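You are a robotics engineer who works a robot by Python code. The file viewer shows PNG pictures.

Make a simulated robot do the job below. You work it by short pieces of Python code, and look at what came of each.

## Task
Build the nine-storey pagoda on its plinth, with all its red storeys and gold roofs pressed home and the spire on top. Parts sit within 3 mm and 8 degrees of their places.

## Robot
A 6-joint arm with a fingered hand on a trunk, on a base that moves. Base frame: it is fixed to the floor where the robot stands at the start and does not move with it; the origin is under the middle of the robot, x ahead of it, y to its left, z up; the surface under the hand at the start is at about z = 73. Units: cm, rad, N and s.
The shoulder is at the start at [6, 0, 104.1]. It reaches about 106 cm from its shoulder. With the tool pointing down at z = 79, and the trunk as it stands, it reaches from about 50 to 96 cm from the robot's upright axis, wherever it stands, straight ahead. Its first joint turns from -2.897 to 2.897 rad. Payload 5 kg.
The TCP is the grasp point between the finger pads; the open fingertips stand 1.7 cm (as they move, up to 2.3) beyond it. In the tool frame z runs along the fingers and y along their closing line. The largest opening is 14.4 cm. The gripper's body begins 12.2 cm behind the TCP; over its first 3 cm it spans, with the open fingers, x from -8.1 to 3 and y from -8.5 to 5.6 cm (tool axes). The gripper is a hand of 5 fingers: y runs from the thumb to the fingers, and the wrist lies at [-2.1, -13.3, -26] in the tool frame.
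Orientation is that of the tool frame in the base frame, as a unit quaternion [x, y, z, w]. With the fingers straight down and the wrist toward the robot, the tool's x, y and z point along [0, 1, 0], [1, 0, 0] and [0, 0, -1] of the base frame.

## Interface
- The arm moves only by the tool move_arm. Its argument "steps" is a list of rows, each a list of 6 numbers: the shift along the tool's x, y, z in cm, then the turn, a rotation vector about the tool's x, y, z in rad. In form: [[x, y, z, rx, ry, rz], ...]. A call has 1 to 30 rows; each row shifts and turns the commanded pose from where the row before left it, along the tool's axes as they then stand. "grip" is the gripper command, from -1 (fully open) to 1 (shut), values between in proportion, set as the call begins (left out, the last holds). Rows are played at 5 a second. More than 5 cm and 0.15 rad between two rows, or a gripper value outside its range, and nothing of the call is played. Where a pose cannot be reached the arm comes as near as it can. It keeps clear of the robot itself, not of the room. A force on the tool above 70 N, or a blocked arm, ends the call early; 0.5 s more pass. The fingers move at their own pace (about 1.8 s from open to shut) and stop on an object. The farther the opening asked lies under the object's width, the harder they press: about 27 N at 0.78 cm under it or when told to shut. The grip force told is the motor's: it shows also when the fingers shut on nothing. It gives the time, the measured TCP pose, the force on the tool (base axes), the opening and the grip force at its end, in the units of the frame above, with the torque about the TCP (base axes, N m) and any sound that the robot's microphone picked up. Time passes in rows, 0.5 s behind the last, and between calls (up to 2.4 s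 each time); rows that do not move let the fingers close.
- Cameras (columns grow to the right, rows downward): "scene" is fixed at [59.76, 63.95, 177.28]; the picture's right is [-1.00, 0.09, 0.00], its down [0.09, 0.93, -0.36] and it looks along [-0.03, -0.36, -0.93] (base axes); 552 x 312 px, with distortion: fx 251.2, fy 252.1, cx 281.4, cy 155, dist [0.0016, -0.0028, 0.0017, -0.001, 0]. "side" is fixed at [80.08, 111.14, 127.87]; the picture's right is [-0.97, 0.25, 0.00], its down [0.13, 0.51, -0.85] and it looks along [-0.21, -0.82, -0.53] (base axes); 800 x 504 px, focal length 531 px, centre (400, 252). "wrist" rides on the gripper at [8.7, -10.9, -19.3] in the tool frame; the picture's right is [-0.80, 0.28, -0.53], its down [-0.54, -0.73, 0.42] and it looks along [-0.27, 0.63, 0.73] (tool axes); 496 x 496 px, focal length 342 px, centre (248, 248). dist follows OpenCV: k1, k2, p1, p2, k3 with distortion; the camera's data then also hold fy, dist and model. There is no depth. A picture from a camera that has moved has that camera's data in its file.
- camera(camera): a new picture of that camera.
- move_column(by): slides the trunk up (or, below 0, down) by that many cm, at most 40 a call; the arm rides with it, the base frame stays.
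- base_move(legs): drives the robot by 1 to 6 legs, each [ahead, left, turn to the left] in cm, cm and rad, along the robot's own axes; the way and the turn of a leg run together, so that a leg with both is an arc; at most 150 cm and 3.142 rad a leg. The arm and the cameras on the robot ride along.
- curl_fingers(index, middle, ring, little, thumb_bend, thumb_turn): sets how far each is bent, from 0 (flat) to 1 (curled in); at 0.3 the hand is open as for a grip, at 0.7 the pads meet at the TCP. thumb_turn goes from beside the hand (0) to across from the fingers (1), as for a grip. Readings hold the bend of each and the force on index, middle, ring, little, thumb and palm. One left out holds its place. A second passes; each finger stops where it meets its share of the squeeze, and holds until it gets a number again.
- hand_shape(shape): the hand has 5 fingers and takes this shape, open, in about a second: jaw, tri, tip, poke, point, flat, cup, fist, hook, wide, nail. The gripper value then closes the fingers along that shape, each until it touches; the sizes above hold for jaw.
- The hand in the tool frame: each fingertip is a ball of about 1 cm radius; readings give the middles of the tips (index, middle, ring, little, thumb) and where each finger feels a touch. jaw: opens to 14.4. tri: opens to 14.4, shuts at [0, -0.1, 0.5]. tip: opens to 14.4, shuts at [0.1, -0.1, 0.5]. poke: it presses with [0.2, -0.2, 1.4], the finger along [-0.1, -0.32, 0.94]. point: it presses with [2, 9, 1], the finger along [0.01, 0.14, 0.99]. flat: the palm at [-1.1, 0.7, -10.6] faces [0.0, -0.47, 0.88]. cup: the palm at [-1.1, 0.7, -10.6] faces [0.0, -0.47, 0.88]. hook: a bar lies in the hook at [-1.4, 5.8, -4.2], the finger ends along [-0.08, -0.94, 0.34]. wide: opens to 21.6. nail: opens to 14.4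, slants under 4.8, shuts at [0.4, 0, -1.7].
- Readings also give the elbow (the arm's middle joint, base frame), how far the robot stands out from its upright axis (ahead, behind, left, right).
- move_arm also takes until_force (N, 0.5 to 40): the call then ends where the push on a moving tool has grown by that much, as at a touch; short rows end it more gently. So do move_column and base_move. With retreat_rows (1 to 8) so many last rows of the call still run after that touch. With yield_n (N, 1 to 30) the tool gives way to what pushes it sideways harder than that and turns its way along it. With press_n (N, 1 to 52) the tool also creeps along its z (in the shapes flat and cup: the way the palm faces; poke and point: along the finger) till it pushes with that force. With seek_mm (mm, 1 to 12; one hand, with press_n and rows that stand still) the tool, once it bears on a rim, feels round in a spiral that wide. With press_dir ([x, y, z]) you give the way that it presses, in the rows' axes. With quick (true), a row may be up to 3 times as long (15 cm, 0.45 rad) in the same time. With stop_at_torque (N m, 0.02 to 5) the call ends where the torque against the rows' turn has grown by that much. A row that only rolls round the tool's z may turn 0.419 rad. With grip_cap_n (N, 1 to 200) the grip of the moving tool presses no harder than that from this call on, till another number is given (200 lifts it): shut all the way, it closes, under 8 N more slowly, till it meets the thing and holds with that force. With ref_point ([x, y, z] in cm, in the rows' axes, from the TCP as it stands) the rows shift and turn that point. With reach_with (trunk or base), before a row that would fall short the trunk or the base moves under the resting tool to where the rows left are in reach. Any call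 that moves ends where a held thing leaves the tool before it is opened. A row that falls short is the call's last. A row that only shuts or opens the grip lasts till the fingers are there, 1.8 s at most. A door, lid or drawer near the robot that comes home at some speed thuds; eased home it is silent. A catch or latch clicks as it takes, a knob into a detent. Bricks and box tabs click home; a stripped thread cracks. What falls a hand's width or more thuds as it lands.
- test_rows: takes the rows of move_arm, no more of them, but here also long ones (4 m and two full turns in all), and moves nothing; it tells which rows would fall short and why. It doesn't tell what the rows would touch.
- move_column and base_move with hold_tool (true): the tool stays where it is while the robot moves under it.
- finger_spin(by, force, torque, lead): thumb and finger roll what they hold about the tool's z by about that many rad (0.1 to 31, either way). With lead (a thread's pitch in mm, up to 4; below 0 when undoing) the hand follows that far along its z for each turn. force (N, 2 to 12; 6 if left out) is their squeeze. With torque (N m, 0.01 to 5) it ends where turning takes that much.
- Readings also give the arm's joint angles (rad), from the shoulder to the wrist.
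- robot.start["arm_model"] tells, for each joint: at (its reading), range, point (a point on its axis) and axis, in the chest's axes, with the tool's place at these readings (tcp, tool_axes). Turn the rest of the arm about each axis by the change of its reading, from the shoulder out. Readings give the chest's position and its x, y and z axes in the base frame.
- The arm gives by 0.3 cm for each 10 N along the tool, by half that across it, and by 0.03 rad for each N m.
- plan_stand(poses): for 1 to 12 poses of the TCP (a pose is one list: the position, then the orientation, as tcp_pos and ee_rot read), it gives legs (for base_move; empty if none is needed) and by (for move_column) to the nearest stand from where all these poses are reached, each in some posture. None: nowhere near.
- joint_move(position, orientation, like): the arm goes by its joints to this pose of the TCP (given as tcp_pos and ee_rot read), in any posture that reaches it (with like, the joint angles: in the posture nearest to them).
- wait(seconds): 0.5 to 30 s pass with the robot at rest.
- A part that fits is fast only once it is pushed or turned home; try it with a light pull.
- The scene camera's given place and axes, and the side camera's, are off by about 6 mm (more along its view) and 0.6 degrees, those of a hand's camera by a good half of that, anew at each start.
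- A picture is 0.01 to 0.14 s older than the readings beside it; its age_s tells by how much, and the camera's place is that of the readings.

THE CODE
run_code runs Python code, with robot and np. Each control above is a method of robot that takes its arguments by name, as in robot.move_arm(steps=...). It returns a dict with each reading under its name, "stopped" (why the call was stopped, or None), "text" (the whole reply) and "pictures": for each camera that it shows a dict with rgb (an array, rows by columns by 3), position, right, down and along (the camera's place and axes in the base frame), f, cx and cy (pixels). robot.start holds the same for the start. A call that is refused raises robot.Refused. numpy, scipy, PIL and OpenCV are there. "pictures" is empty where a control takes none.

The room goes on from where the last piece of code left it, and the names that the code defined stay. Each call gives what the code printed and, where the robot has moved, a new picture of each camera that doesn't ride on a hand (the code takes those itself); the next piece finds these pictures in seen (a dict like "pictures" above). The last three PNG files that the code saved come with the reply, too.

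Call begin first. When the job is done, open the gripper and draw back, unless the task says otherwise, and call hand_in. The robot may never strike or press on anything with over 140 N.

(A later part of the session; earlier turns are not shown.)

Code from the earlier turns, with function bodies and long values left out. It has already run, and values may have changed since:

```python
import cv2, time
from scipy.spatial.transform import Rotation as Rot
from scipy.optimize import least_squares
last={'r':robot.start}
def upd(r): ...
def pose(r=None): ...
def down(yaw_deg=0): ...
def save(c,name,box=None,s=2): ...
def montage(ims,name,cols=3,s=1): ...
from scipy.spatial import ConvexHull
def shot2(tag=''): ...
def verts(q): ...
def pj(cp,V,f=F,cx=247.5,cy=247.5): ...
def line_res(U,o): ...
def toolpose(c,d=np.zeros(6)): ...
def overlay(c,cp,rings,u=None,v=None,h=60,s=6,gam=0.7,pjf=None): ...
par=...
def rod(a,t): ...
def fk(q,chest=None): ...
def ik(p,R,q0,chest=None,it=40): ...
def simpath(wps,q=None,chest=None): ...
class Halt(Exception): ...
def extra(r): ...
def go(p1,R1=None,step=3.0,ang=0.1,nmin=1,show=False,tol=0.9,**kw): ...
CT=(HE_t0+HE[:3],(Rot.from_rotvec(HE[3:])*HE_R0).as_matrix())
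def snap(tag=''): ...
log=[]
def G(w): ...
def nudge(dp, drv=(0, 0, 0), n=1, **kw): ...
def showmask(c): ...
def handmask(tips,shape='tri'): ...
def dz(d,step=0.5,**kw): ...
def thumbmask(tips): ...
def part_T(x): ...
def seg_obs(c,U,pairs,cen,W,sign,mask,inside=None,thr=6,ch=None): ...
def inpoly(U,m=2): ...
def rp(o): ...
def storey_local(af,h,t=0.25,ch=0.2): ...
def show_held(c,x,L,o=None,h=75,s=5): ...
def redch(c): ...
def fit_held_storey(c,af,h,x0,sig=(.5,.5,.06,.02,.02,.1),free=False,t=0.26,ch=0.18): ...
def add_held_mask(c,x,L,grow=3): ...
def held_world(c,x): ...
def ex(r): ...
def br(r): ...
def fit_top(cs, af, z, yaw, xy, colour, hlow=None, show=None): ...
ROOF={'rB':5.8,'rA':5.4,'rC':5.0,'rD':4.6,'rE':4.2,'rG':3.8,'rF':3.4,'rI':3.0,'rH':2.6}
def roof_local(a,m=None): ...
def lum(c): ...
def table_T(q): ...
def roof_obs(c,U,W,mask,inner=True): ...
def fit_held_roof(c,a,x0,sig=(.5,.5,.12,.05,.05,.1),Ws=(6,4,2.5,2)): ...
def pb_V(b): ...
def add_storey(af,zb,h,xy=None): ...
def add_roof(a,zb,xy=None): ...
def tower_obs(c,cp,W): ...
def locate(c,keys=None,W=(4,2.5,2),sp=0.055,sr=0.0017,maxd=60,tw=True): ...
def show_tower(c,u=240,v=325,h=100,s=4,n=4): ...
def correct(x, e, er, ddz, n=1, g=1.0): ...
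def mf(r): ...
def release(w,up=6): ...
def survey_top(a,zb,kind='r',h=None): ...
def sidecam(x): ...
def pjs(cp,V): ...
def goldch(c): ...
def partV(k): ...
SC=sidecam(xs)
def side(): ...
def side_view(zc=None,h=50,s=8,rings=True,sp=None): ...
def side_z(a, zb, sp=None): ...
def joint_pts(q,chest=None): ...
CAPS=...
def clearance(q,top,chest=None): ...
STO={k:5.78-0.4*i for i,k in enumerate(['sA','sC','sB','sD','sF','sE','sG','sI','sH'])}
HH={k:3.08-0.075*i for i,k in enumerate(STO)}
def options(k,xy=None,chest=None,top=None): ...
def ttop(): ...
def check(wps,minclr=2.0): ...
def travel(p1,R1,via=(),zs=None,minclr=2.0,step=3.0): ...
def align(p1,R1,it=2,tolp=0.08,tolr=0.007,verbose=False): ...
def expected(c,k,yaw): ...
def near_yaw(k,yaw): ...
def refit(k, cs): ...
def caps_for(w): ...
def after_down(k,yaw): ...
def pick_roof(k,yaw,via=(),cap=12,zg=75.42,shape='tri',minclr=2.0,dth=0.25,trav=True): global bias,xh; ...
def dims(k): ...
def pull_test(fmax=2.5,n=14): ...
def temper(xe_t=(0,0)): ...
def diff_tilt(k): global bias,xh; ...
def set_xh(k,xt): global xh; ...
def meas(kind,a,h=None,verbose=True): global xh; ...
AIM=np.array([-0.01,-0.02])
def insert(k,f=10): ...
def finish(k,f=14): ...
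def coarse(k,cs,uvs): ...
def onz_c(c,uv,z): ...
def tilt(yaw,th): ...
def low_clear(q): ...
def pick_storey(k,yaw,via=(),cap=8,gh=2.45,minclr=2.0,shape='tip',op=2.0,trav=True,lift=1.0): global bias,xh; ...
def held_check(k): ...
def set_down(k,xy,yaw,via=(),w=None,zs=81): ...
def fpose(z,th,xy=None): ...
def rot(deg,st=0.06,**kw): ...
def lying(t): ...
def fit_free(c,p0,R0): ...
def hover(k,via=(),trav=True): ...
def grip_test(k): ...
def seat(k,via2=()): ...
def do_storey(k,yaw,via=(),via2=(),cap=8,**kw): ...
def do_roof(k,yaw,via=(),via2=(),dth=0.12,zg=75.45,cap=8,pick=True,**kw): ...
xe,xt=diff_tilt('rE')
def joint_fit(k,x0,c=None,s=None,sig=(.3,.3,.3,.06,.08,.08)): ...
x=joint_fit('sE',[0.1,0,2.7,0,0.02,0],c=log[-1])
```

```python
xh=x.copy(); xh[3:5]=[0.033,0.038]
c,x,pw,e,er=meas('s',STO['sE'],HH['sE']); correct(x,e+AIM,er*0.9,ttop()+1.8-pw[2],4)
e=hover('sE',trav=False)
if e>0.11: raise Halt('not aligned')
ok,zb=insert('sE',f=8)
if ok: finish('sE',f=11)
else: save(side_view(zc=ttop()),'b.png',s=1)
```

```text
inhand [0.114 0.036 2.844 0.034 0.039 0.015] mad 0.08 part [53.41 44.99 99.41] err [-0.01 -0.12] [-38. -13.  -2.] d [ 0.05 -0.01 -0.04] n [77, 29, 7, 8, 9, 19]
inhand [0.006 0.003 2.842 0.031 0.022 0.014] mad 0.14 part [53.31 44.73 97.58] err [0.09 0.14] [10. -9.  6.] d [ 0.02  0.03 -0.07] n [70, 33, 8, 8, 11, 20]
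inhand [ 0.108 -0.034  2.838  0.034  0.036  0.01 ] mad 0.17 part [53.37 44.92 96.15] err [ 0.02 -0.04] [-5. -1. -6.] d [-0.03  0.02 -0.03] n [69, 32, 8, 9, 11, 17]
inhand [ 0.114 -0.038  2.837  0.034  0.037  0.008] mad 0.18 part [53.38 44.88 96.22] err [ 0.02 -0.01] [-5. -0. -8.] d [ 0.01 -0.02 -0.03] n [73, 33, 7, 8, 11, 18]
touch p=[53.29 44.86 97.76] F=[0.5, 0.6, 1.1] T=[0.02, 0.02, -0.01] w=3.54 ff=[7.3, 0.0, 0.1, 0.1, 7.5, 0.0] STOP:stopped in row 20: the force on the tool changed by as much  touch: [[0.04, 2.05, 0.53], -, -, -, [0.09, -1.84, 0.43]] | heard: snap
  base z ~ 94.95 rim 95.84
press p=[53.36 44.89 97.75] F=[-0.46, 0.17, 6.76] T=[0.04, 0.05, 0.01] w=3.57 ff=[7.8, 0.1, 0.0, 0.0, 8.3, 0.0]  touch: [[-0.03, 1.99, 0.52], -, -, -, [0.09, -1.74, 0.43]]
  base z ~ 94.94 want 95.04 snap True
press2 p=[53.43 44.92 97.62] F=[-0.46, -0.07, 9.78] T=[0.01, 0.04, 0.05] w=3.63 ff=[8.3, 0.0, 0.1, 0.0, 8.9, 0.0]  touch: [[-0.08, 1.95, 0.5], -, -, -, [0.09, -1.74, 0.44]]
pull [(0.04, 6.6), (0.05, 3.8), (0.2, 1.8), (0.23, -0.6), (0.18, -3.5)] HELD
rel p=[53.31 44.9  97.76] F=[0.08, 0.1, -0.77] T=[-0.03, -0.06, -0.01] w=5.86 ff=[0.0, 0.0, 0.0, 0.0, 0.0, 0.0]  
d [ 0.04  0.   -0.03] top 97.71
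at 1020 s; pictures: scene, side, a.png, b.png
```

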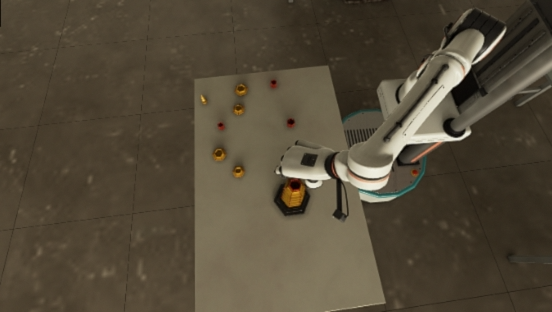

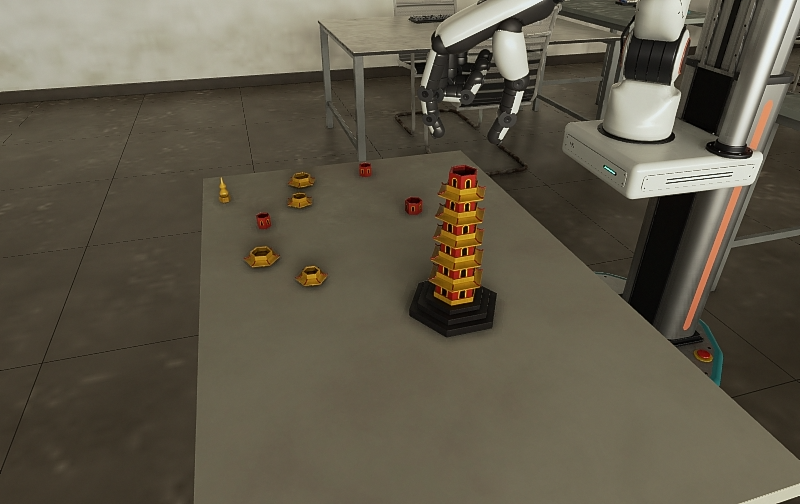

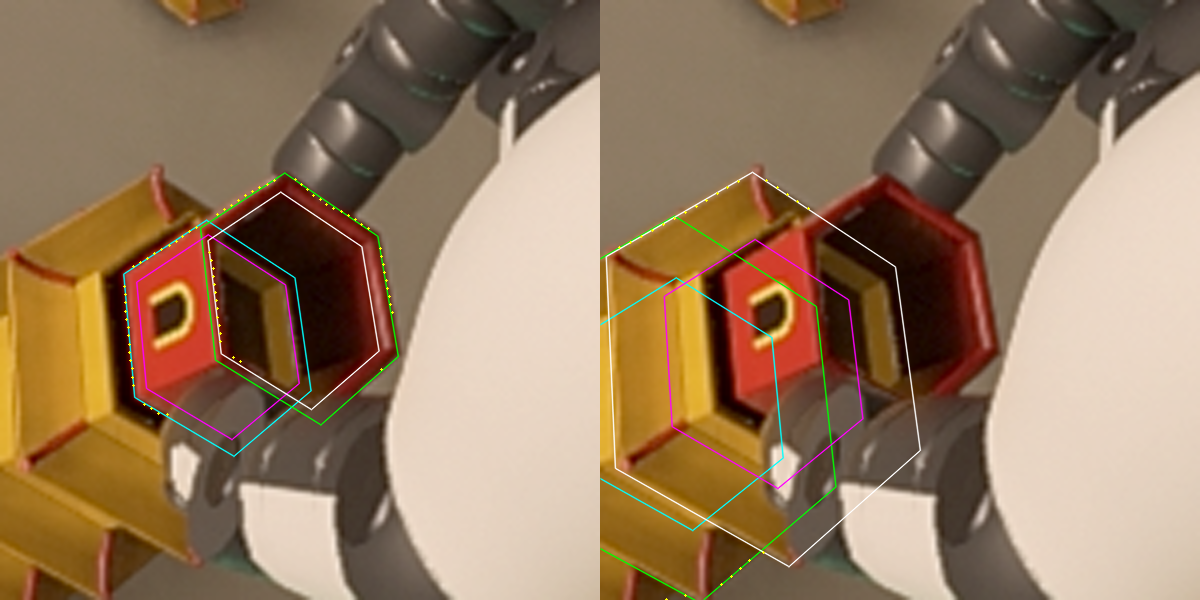

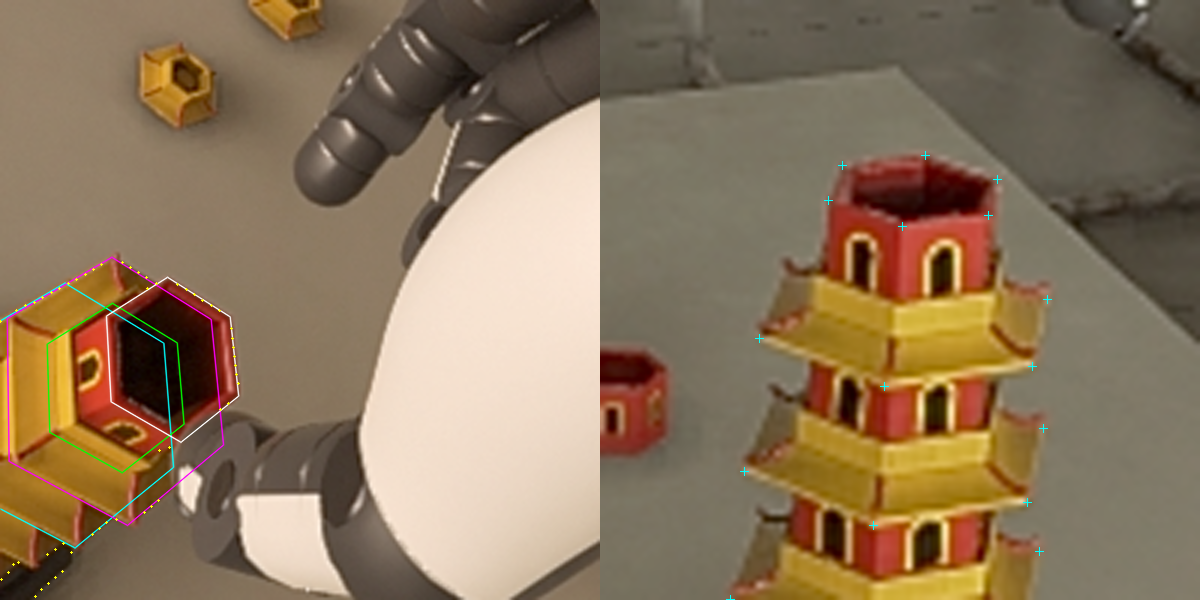

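```python
print('\n'.join(options('sG',top=ttop())))
im=pick_storey('sG',-50,via=[(54,22,-45)],cap=8.5,gh=2.2,lift=1.0)
def trial(k,name,rows,reps):
    out=[]
    for i in range(reps):
        r=upd(robot.move_arm(steps=rows))
        if r['stopped']: print(br(r)); raise Halt('stopped')
        c=snap('held'); log.pop(); a,h=dims(k); x,sd,mad,o=fit_held_storey(c,a,h,xh,sig=(.4,.4,.01,.002,.002,.1)); d=x[:6]-xh
        out.append(f"({d[0]:.2f},{d[1]:.2f},{d[5]:.2f} w{r['width']:.2f})")
        if np.linalg.norm(d[:2])>0.3: break
    print(name,' '.join(out)); return d
def osc(dirn,v,n,cyc=1):
    p,R=pose(); d=[float(t) for t in R.inv().apply(dirn)*v]+[0,0,0]; m=[-t for t in d]
    return ([d]*n+[[0]*6]+[m]*n+[[0]*6])*cyc
go([57,12,pose()[0][2]],step=0.7)
trial('sG','rest',[[0]*6],3)
trial('sG','vert 0.6',osc([0,0,1],0.6,7),5)
trial('sG','vert 1.3',osc([0,0,1],1.3,4,2),5)
trial('sG','horiz 1.3',osc([1,0,0],1.3,10),5)
trial('sG','vert 2.5',osc([0,0,1],2.5,2,3),5)
trial('sG','horiz 3',osc([1,0,0],3,4,2),5)
```

```text
yaw -50 (rel -51) e0.0 m0.48 j5 0.70 clr (13.3, 9)
yaw 10 (rel 9) e0.0 m0.36 j5 0.22 clr (25.6, 9)
yaw 70 (rel 69) e0.0 m0.60 j5 0.99 clr (23.3, 1)
{'q': array([-0.23,  0.4 ,  0.  ,  2.09, -1.31,  0.74,  1.83]), 'marg': np.float64(0.47), 'sing': np.float64(0.74), 'err': np.float64(0.01), 'clr': (4.9, 3)}
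  aligned 0 [ 0.02 -0.02  0.01] [-1. -4. -2.]
  aligned 2 [-0.01  0.01  0.06] [ 0. -1. -3.]
grip p=[50.43  9.27 75.19] F=[0.08, 0.07, 0.1] T=[-0.01, -0.01, -0.01] w=2.97 ff=[8.3, 0.0, 0.0, 0.0, 8.3, 0.0]  touch: [[0.1, 1.73, 0.55], -, -, -, [0.01, -1.67, 0.43]]
lift p=[50.39  9.37 76.1 ] F=[-0.04, 0.28, -0.22] T=[0.0, 0.01, -0.02] w=3.0 ff=[8.4, 0.1, 0.0, 0.0, 8.5, 0.1]  touch: [[0.09, 1.71, 0.56], -, -, -, [0.17, -1.65, 0.43]]
exp [ 0.003 -0.011  2.142 -0.     0.     0.003] fit [0.091 0.034 2.159 0.007 0.011 0.017] mad 0.12 61
rest (-0.09,0.05,-0.02 w2.88) (-0.09,0.05,-0.02 w2.88) (-0.09,0.05,-0.01 w2.88)
vert 0.6 (-0.09,0.05,-0.02 w2.88) (-0.10,-0.01,-0.03 w2.84) (-0.06,0.01,-0.02 w2.98) (-0.08,-0.02,-0.02 w2.95) (-0.09,-0.01,-0.02 w2.95)
vert 1.3 (-0.08,-0.01,-0.02 w2.95) (-0.05,-0.02,-0.01 w2.82) (-0.05,-0.02,-0.01 w2.83) (-0.07,-0.03,-0.02 w2.76) (-0.03,-0.00,-0.00 w2.94)
horiz 1.3 (-0.05,-0.02,-0.01 w2.88) (-0.05,-0.01,-0.01 w2.88) (-0.05,-0.01,-0.01 w2.88) (-0.04,-0.01,-0.01 w2.88) (-0.04,-0.01,-0.02 w2.88)
vert 2.5 (-0.04,-0.00,-0.01 w2.88) (-0.03,-0.00,-0.01 w2.88) (-0.03,0.01,-0.02 w2.88) (-0.05,-0.00,-0.03 w2.77) (-0.00,0.04,-0.01 w2.91)
horiz 3 (-0.02,0.03,-0.02 w2.91) (-0.01,0.03,-0.02 w2.90) (0.01,0.04,-0.02 w2.86) (0.02,0.05,-0.02 w2.85) (0.03,0.06,-0.02 w2.85)
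at 1146 s; pictures: scene, side
```

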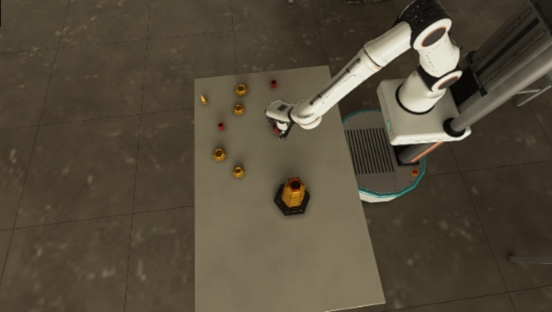

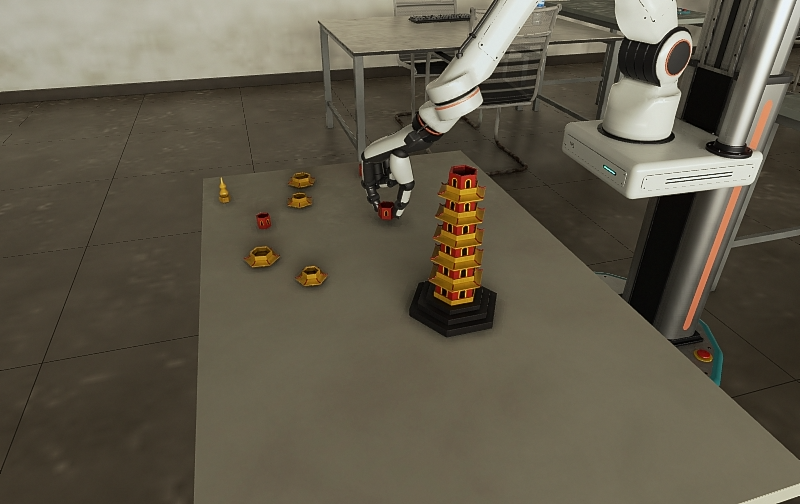

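```python
print(pose())
```

```text
(array([57.06, 12.05, 76.03]), Rotation.from_matrix(array([[ 0.76046644,  0.64937133,  0.00276917],
                            [ 0.64937133, -0.76043442, -0.00750718],
                            [-0.00276917,  0.00750718, -0.99996799]])))
at 1146 s; pictures: none, as the robot has not moved
```

```python
set_down('sG',(57,12),-55,w=5.2,zs=77.5)
im=after_down('sG',-55); save(im,'c.png',s=1)
print(options('rG',top=ttop()))
print(options('sG',top=ttop()))
```

```text
{'q': array([-0.27,  0.6 ,  0.  ,  1.82, -1.23,  0.87,  1.75]), 'marg': np.float64(0.71), 'sing': np.float64(0.78), 'err': np.float64(0.01), 'clr': (10.4, 9)}
  aligned 1 [-0.02  0.03 -0.02] [ 1. -5.  0.]
down p=[56.79 11.9  74.99] F=[-0.3, 0.5, 1.2] T=[0.04, 0.02, 0.01] w=2.81 ff=[7.4, 0.1, 0.1, 0.0, 7.6, 0.0] STOP:stopped in row 11: the force on the tool changed by as much  touch: [[0.02, 1.77, 0.55], -, -, -, [0.09, -1.6, 0.4]]
rel p=[56.78 11.89 74.97] F=[0.21, 0.09, 0.26] T=[0.02, 0.0, -0.02] w=5.2 ff=[0.0, 0.0, 0.0, 0.1, 0.1, 0.0]  
refit sG [57. 12.  5.] -> [57.01 12.01  5.27] mad 0.12 67
['yaw -77 (rel -64) e0.0 m0.85 j5 1.21 clr (35.0, 10)', 'yaw -17 (rel -4) e0.0 m1.14 j5 0.34 clr (38.1, 9)', 'yaw 43 (rel 56) e0.0 m0.60 j5 1.25 clr (48.6, 12)']
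['yaw -55 (rel -58) e0.0 m0.75 j5 0.85 clr (10.7, 9)', 'yaw 5 (rel 2) e0.0 m0.56 j5 0.07 clr (19.4, 9)', 'yaw 65 (rel 62) e0.0 m0.79 j5 0.95 clr (21.2, 0)']
at 1157 s; pictures: scene, side, c.png
```

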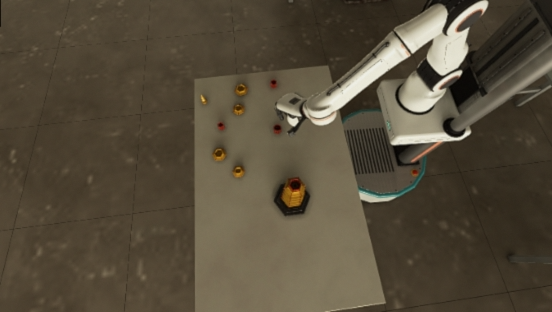

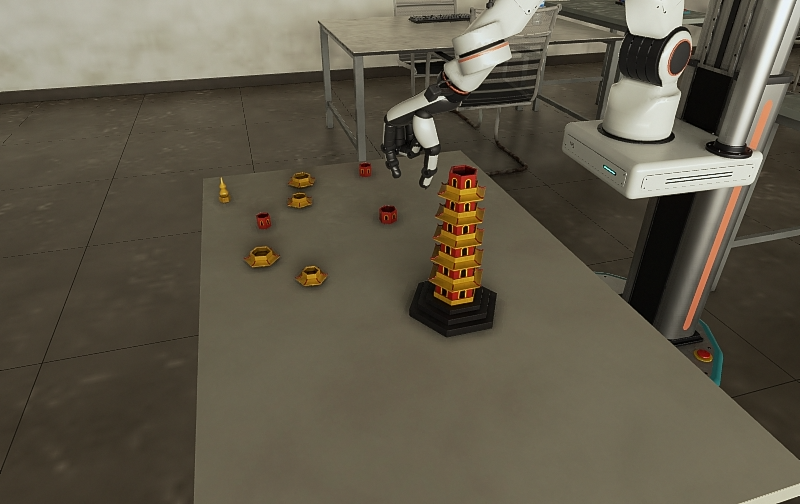

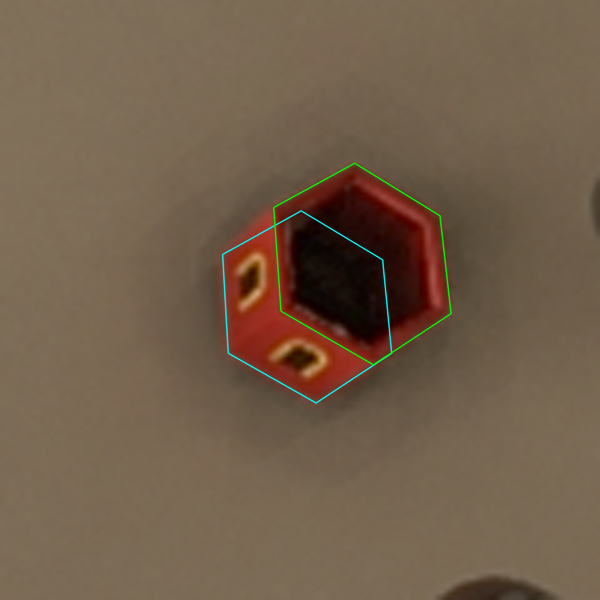

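```python
k='rG'
im=pick_roof(k,-77,via=[(65,0,-65)],shape='tip',dth=0.12,zg=75.54,cap=12.5); save(im,'c.png',s=1)
xe,xt=diff_tilt(k); print(xe.round(3),xt.round(3),last['r']['finger_force'])
```

```text
Traceback (most recent call last):
  File "code92", line 2, in <module>
    im=pick_roof(k,-77,via=[(65,0,-65)],shape='tip',dth=0.12,zg=75.54,cap=12.5); save(im,'c.png',s=1)
  File "code47", line 10, in pick_roof
    print(travel([q[0],q[1],78.5],Rg,via,minclr=minclr))
          ~~~~~~^^^^^^^^^^^^^^^^^^^^^^^^^^^^^^^^^^^^^^^
  File "code41", line 19, in travel
    s=check(wps,minclr)
  File "code41", line 12, in check
    if s['marg']<0.05 or s['sing']<0.2 or s['err']>0.1 or worst[0]<minclr: raise Halt(f'bad path {s}')
                                                                           ^^^^^^^^^^^^^^^^^^^^^^^^^^^
Halt: bad path {'q': array([ 0.08,  1.83,  0.  , -0.49, -1.24,  1.9 ,  0.58]), 'marg': np.float64(-0.53), 'sing': np.float64(0.98), 'err': np.float64(0.03), 'clr': (11.9, 9)}
at 1158 s; pictures: scene, side
```

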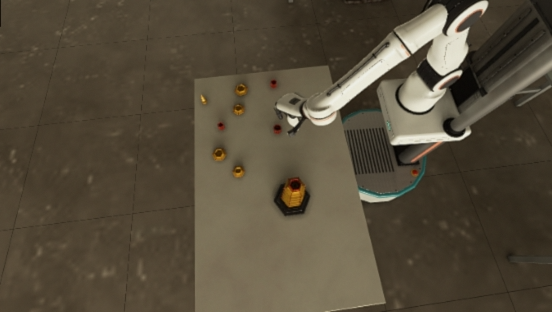

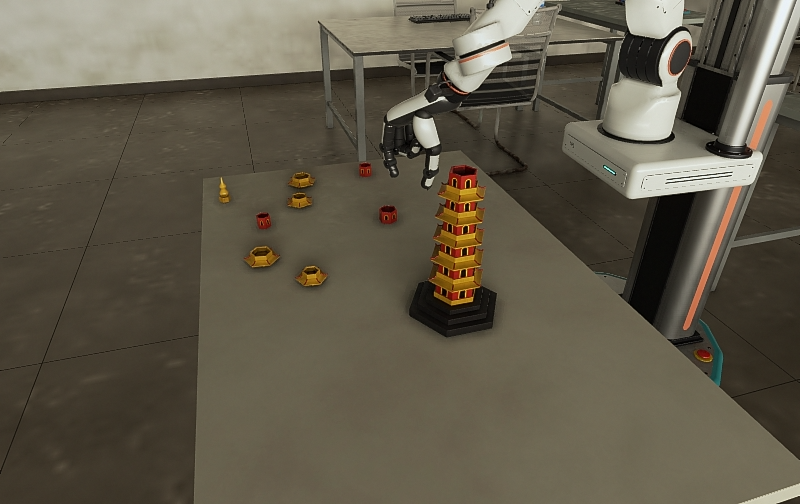

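```python
def goto_low(k,yaw,via=(),z=78.5,zs=84,w=None,dth=0.12,minclr=2.0):
    q=par[k]; yaw=near_yaw(k,yaw)
    a=ROOF[k] if k[0]=='r' else STO[k]
    Rg=down(yaw)*Rot.from_rotvec([-dth/(a+1.8),0,0]) if k[0]=='r' else down(yaw)
    w=w or (a+2.5 if k[0]=='r' else a+2.0)
    upd(robot.move_arm(steps=[[0]*6],grip=G(w))); CAPS[:5]=caps_for(w)
    p0,R0=pose()
    wps=[]
    if p0[2]<zs: wps.append((np.r_[p0[:2],zs],R0))
    for v in via: wps.append((np.r_[v[0],v[1],v[3] if len(v)>3 else zs],down(v[2])))
    wps+= [(np.r_[q[:2],zs],Rg),(np.r_[q[:2],z],Rg)]
    print(check(wps,minclr))
    for p,R in wps: go(p,R,step=3)
k='rG'
goto_low(k,-77,via=[(65,0,-65)])
im=pick_roof(k,-77,shape='tip',dth=0.12,zg=75.54,cap=12.5,trav=False); save(im,'c.png',s=1)
xe,xt=diff_tilt(k); print(xe.round(3),xt.round(3),last['r']['finger_force'])
```

```text
{'q': array([ 0.08,  1.08,  0.  ,  0.9 , -1.09,  1.24,  1.26]), 'marg': np.float64(0.64), 'sing': np.float64(0.97), 'err': np.float64(0.0), 'clr': (12.0, 9)}
  aligned 1 [ 0.06 -0.04  0.02] [ 4. -2.  0.]
  aligned 1 [ 0.02 -0.04  0.06] [-3. -5. -2.]
bias [ 0.056 -0.034  0.002  0.    -0.001 -0.002]
grip p=[ 73.29 -11.51  75.52] F=[0.05, 0.09, 0.05] T=[-0.04, -0.02, 0.0] w=3.56 ff=[12.1, 0.0, 0.1, 0.0, 12.0, 0.0]  touch: [[-0.05, 1.95, 0.64], -, -, -, [0.05, -2.09, 0.47]]
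lift p=[ 73.27 -11.79  76.26] F=[0.12, 0.04, -0.48] T=[-0.02, -0.01, -0.01] w=3.51 ff=[12.1, 0.0, 0.1, 0.1, 11.9, 0.1]  touch: [[0.02, 1.85, 0.64], -, -, -, [0.03, -2.12, 0.43]]
exp [0.018 0.001 2.459 0.017 0.005 0.002] fit [-0.035 -0.202  2.457  0.017 -0.008 -0.012] mad 0.26 109
free [-0.039 -0.219  2.441  0.026 -0.017 -0.011]
before-exp [ 0.023 -0.034  0.037  0.056 -0.04   0.019] after-before [-0.026 -0.211 -0.042 -0.05   0.02  -0.035] true est [-0.008 -0.21   2.417 -0.033  0.025 -0.032]
[0.018 0.001 2.459 0.017 0.005 0.002] [-0.008 -0.21   2.417 -0.033  0.025 -0.032] 12.8
at 1172 s; pictures: scene, side, c.png
```

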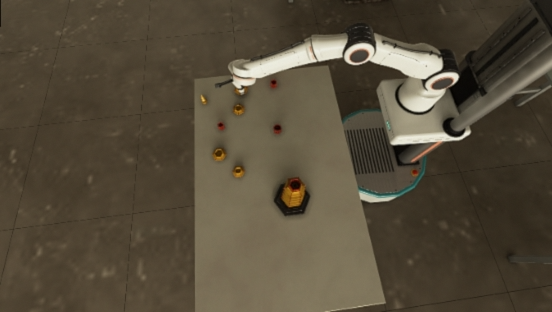

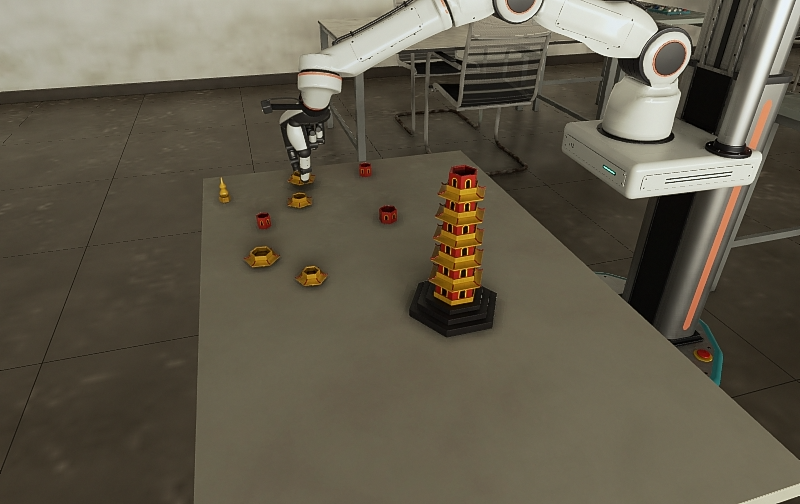

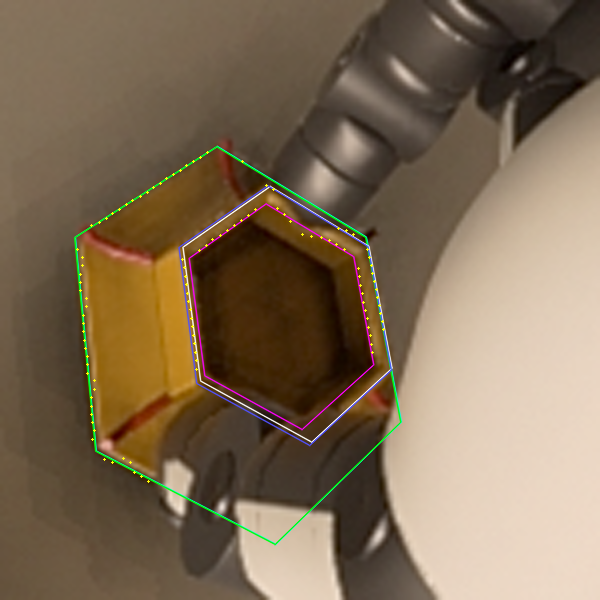

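```python
xt[3:5]=(xt[3:5]+xe[3:5])/2; set_xh(k,xt)
grip_test(k)
def carry_low(pts,z=82,step=1.5):
    p0,R0=pose(); wps=[(np.r_[p0[:2],z],R0)]+[(np.r_[v[0],v[1],z],down(v[2])) for v in pts]
    print(check(wps))
    for p,R in wps: go(p,R,step=step)
carry_low([(65,5,-60),(62,20,-50)])
d=held_check(k)
if abs(d[5])>0.04 or np.linalg.norm(d[:2])>0.12: raise Halt('creep')
e=hover(k,[(56,34,-35)]); print(e)
```

```text
xh [-0.01  -0.208  2.419 -0.008  0.014 -0.019]
  moved [ 0.017  0.03   0.008  0.002 -0.003  0.014] mad 0.33 3.62 ff=[11.6, 0.0, 0.0, 0.1, 11.6, 0.1]  touch: [[0.01, 1.92, 0.46], -, -, -, [0.14, -2.14, 0.4]] [0.03, 2.54, 0.48] [0.03, -2.93, 0.48]
{'q': array([-0.37,  0.65,  0.  ,  1.58, -1.11,  1.02,  1.51]), 'marg': np.float64(0.88), 'sing': np.float64(0.99), 'err': np.float64(0.0), 'clr': (7.3, 9)}
  moved [-0.018  0.056  0.019  0.001 -0.003  0.014] mad 0.55 3.61 ff=[11.6, 0.0, 0.0, 0.1, 11.5, 0.1]  touch: [[0.0, 1.84, 0.52], -, -, -, [-0.06, -2.0, 0.41]] [0.03, 2.54, 0.48] [0.02, -2.85, 0.41]
inhand [ 0.006 -0.16   2.423 -0.008  0.011 -0.015] mad 0.3 part [ 53.43  44.86 101.8 ] err [-0.03  0.02] [ 3. -2. 10.] d [-0.   -0.09  0.01] n [77, 27, 5, 4, 13]
inhand [ 0.009 -0.182  2.416 -0.008  0.01  -0.019] mad 0.32 part [53.46 44.96 99.52] err [-0.06 -0.08] [ 0. -3. -4.] d [-0.01 -0.02 -0.02] n [86, 29, 5, 4, 11]
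inhand [ 0.002 -0.173  2.418 -0.008  0.01  -0.024] mad 0.29 part [53.36 44.88 97.99] err [ 0.04 -0.  ] [ 1. -3. -9.] d [-0.07 -0.08 -0.01] n [68, 32, 5, 6, 6]
0.03462070673840028
at 1194 s; pictures: scene, side, a.png
```

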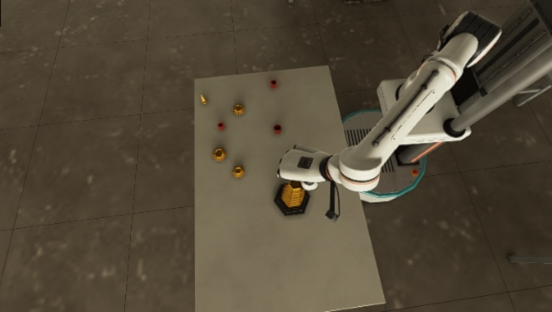

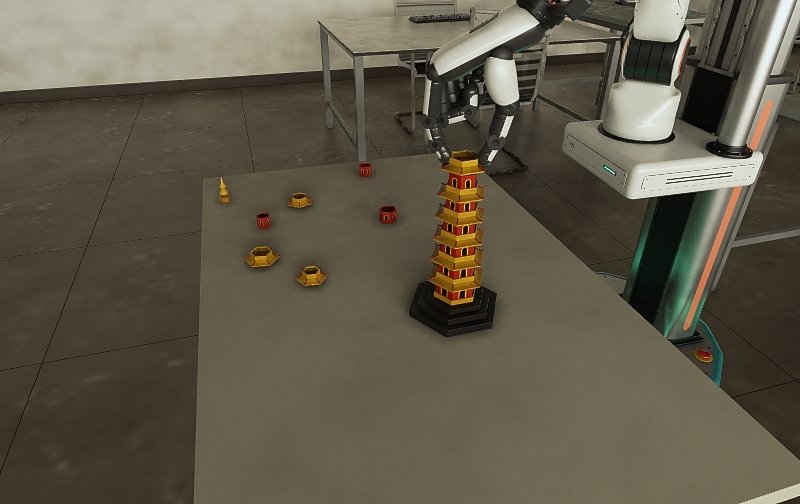

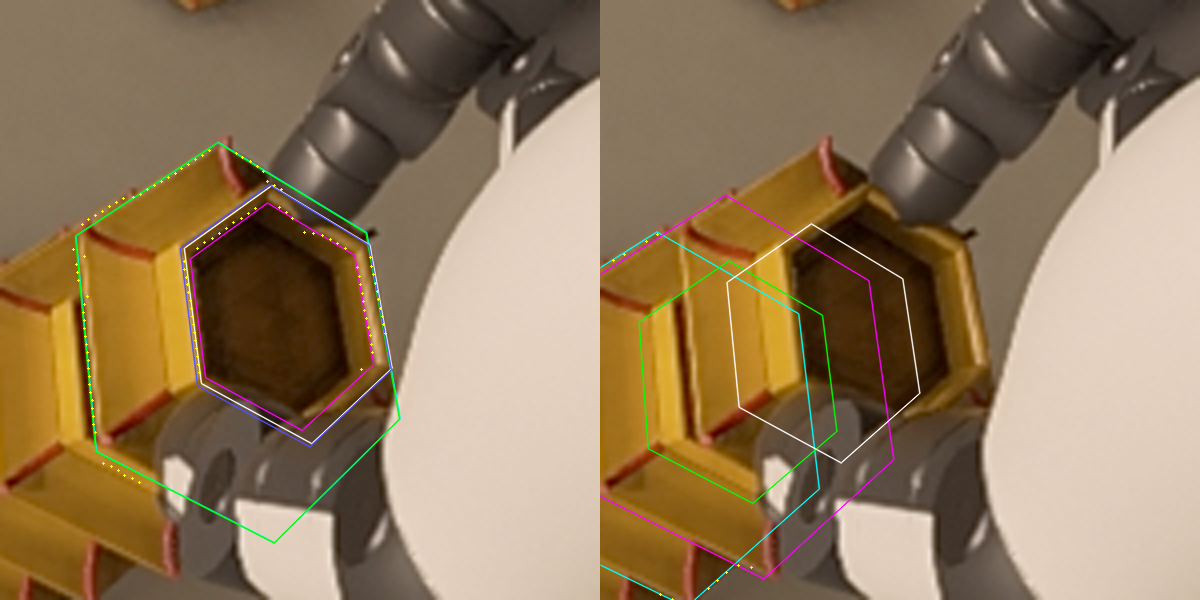

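```python
ok,zb=insert(k,f=8)
if ok: finish(k,f=11)
else: save(side_view(zc=ttop()),'b.png',s=1)
```

```text
touch p=[53.6  44.85 99.88] F=[0.8, -0.3, 1.6] T=[-0.04, -0.17, -0.02] w=3.64 ff=[14.3, 0.0, 0.0, 0.0, 11.0, 0.0] STOP:stopped in row 13: the force on the tool changed by as much  touch: [[0.23, 2.24, 0.84], -, -, -, [0.01, -2.18, 0.45]] | heard: snap
  base z ~ 97.47 rim 97.71
press p=[53.59 44.9  99.86] F=[1.5, -0.75, 6.45] T=[-0.09, -0.25, 0.02] w=3.58 ff=[17.6, 0.1, 0.0, 0.0, 10.6, 0.0]  touch: [[0.19, 2.31, 1.11], -, -, -, [-0.02, -2.12, 0.45]]
  base z ~ 97.45 want 97.28 snap True
press2 p=[53.62 44.88 99.83] F=[1.18, -0.52, 10.23] T=[-0.15, -0.3, -0.02] w=3.57 ff=[20.3, 0.0, 0.0, 0.1, 10.9, 0.0]  touch: [[0.27, 2.27, 1.1], -, -, -, [0.0, -2.06, 0.38]]
pull [(0.03, 7.0), (-0.12, 4.0), (-0.11, 2.6), (-0.09, 0.9), (-0.07, -1.5), (0.01, -4.0)] HELD
rel p=[ 53.62  44.9  100.  ] F=[0.17, -0.32, -1.08] T=[0.01, -0.01, 0.01] w=5.62 ff=[0.0, 0.0, 0.1, 0.0, 0.0, 0.1]  
side: dx 0.01 zb 97.22 n 32
d [ 0.03 -0.03 -0.  ] top 99.31
at 1211 s; pictures: scene, side, b.png
```

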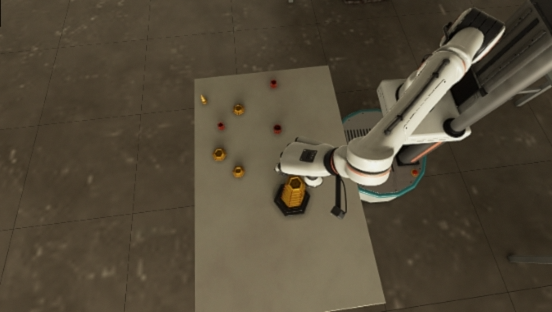

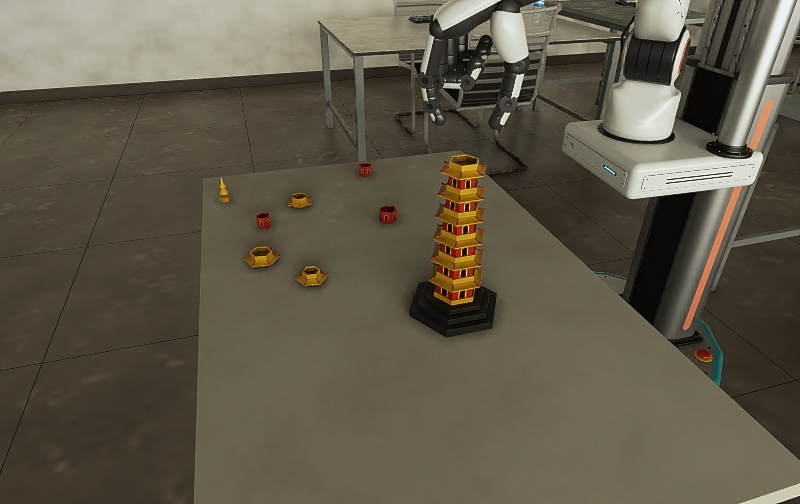

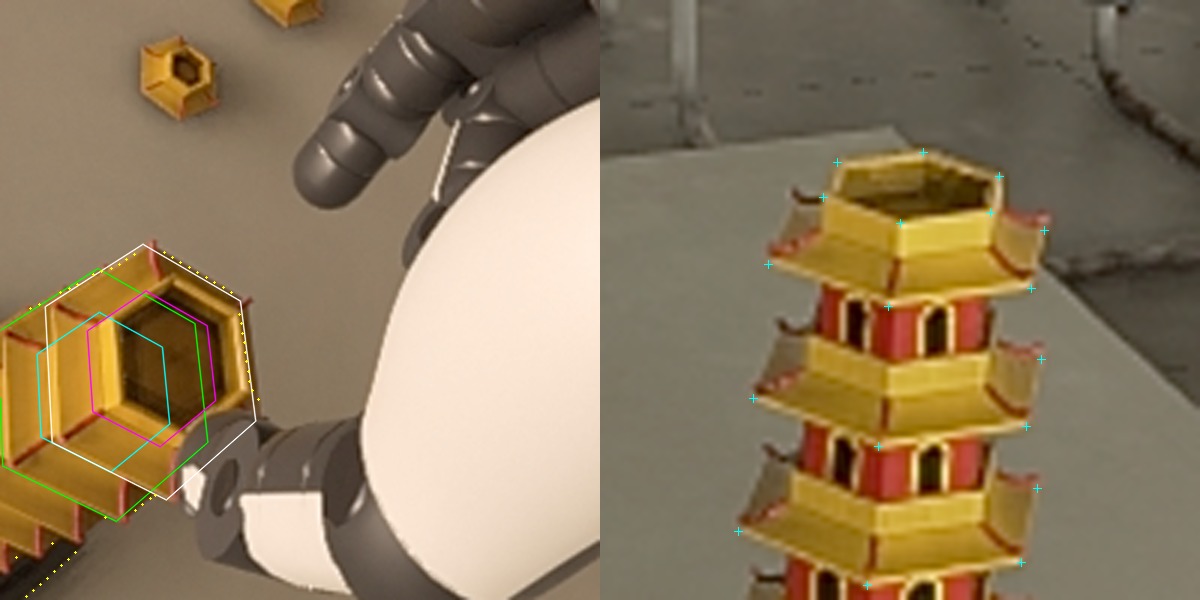

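```python
k='sG'
im=pick_storey(k,-55,via=[(56,30,-40)],cap=8.5,gh=2.28); save(im,'c.png',s=1)
if abs(xh[5])>0.07 or abs(xh[3:5]).max()>0.06 or abs(xh[:2]).max()>0.3: raise Halt('odd grip')
grip_test(k); temper()
e=hover(k,[(56,30,-40)]); print(e)
```

```text
{'q': array([-0.27,  0.56,  0.  ,  1.82, -1.19,  0.89,  1.7 ]), 'marg': np.float64(0.74), 'sing': np.float64(0.89), 'err': np.float64(0.0), 'clr': (5.0, 0)}
  aligned 1 [-0.    0.01 -0.08] [-0.  2.  2.]
  aligned 1 [0.   0.03 0.04] [1. 1. 2.]
grip p=[57.01 11.94 75.24] F=[-0.37, 0.27, 0.97] T=[0.03, 0.03, -0.03] w=3.4 ff=[5.9, 0.0, 0.0, 0.1, 6.1, 0.0]  touch: [[0.12, 1.58, 0.47], -, -, -, [-0.07, -1.77, 0.4]]
lift p=[57.1  11.98 76.18] F=[0.06, 0.09, -0.27] T=[0.01, 0.02, 0.01] w=3.31 ff=[6.3, 0.0, 0.0, 0.1, 6.3, 0.1]  touch: [[0.17, 1.61, 0.47], -, -, -, [0.0, -1.76, 0.39]]
exp [ 0.019 -0.025  2.236  0.002  0.    -0.002] fit [-0.07  -0.153  2.254  0.002 -0.015  0.011] mad 0.15 56
  moved [-0.008  0.009  0.021  0.002 -0.002 -0.001] mad 0.15 3.31 ff=[6.3, 0.0, 0.0, 0.1, 6.4, 0.0]  touch: [[0.06, 1.63, 0.46], -, -, -, [0.0, -1.74, 0.43]] [0.05, 2.41, 0.52] [-0.01, -2.72, 0.36]
inhand [-0.036 -0.1    2.259  0.002 -0.001 -0.004] mad 0.15 part [ 53.52  44.83 103.39] err [-0.13  0.04] [ -3.   4. -15.] d [ 0.04 -0.07 -0.03] n [81, 26, 4, 7, 6, 9, 21]
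inhand [-0.027 -0.104  2.258  0.001 -0.007  0.007] mad 0.14 part [ 53.39  44.9  101.2 ] err [ 0.01 -0.03] [-0.  1.  5.] d [ 0.05 -0.02 -0.03] n [79, 29, 4, 7, 8, 9, 15]
inhand [-0.017 -0.111  2.254  0.003 -0.004  0.005] mad 0.13 part [53.38 44.83 99.59] err [0.02 0.05] [-2.  0.  4.] d [ 0.01 -0.06 -0.02] n [77, 29, 6, 7, 9, 10, 17]
0.02795576415040963
at 1243 s; pictures: scene, side, c.png, a.png
```

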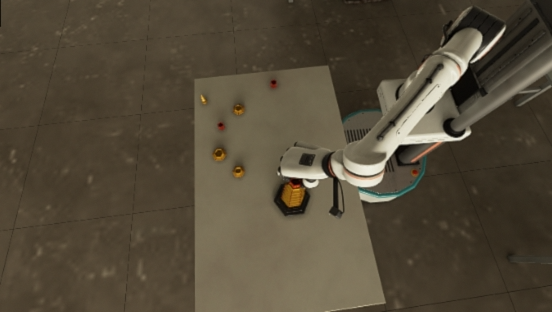

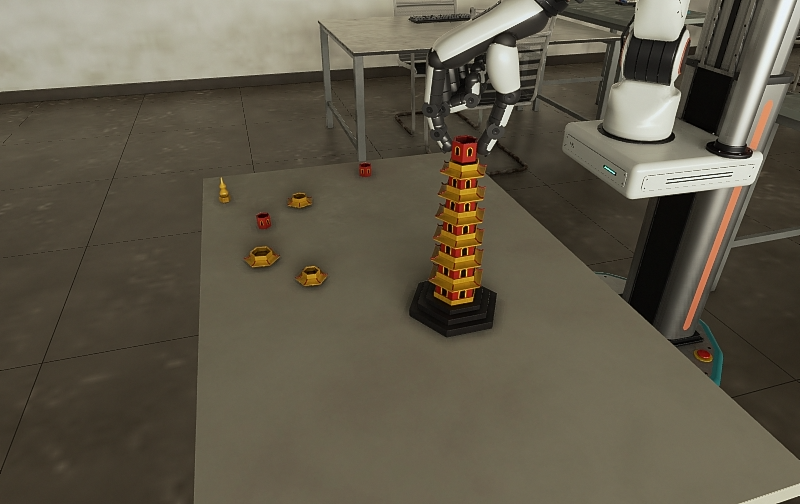

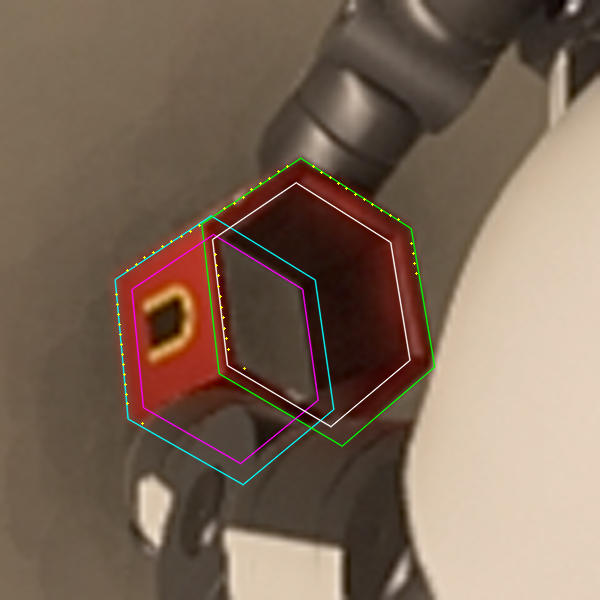

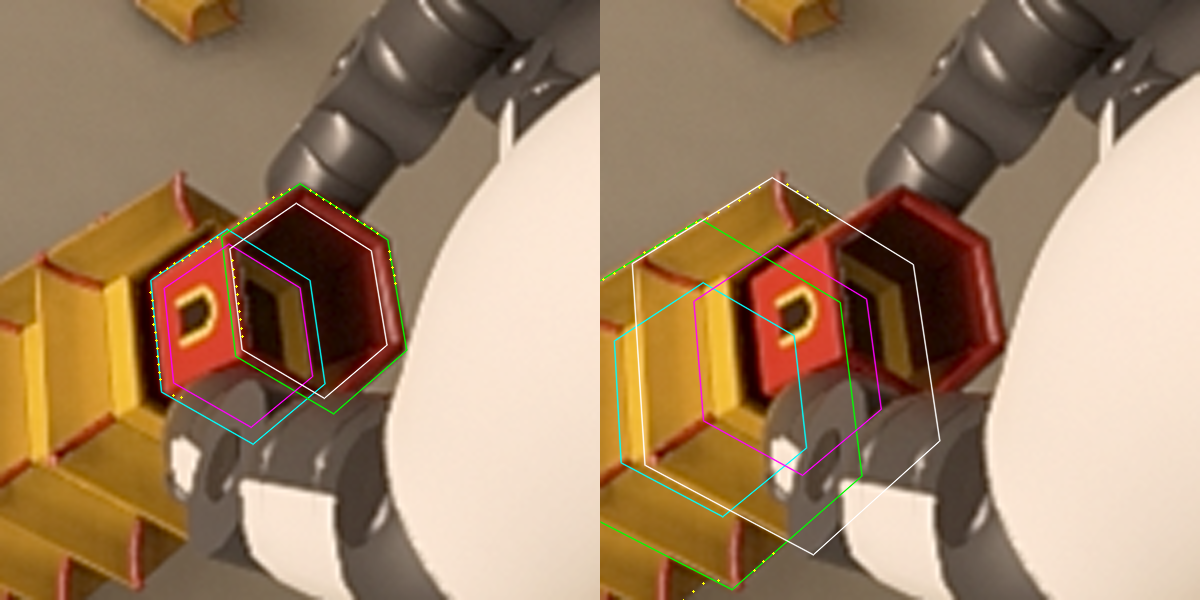

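```python
ok,zb=insert(k,f=8)
if ok: finish(k,f=11)
else: save(side_view(zc=ttop()),'b.png',s=1)
```

```text
touch p=[ 53.42  44.82 100.83] F=[-0.2, -0.3, 2.4] T=[0.02, 0.04, 0.01] w=3.26 ff=[7.2, 0.1, 0.0, 0.0, 7.0, 0.0] STOP:stopped in row 18: the force on the tool changed by as much  touch: [[0.11, 1.71, 0.48], -, -, -, [-0.02, -1.71, 0.47]] | heard: snap
  base z ~ 98.58 rim 99.31
press p=[ 53.47  44.92 100.75] F=[0.09, 0.04, 6.78] T=[-0.02, 0.03, -0.01] w=3.3 ff=[7.7, 0.0, 0.0, 0.1, 7.7, 0.0]  touch: [[0.09, 1.65, 0.44], -, -, -, [0.06, -1.67, 0.4]]
  base z ~ 98.5 want 98.51 snap True
press2 p=[ 53.46  44.78 100.58] F=[-0.02, 0.14, 9.96] T=[0.01, -0.02, 0.0] w=3.32 ff=[8.4, 0.0, 0.0, 0.1, 8.2, 0.1]  touch: [[0.09, 1.71, 0.42], -, -, -, [0.02, -1.68, 0.35]]
pull [(0.03, 6.5), (0.17, 3.5), (0.19, 1.4), (0.27, -0.9), (0.31, -3.4)] HELD
rel p=[ 53.41  45.01 100.86] F=[0.1, -0.16, -0.37] T=[0.02, -0.02, 0.01] w=5.49 ff=[0.0, 0.0, 0.0, 0.1, 0.1, 0.0]  
d [-0.05 -0.07 -0.01] top 101.1
at 1260 s; pictures: scene, side, b.png
```

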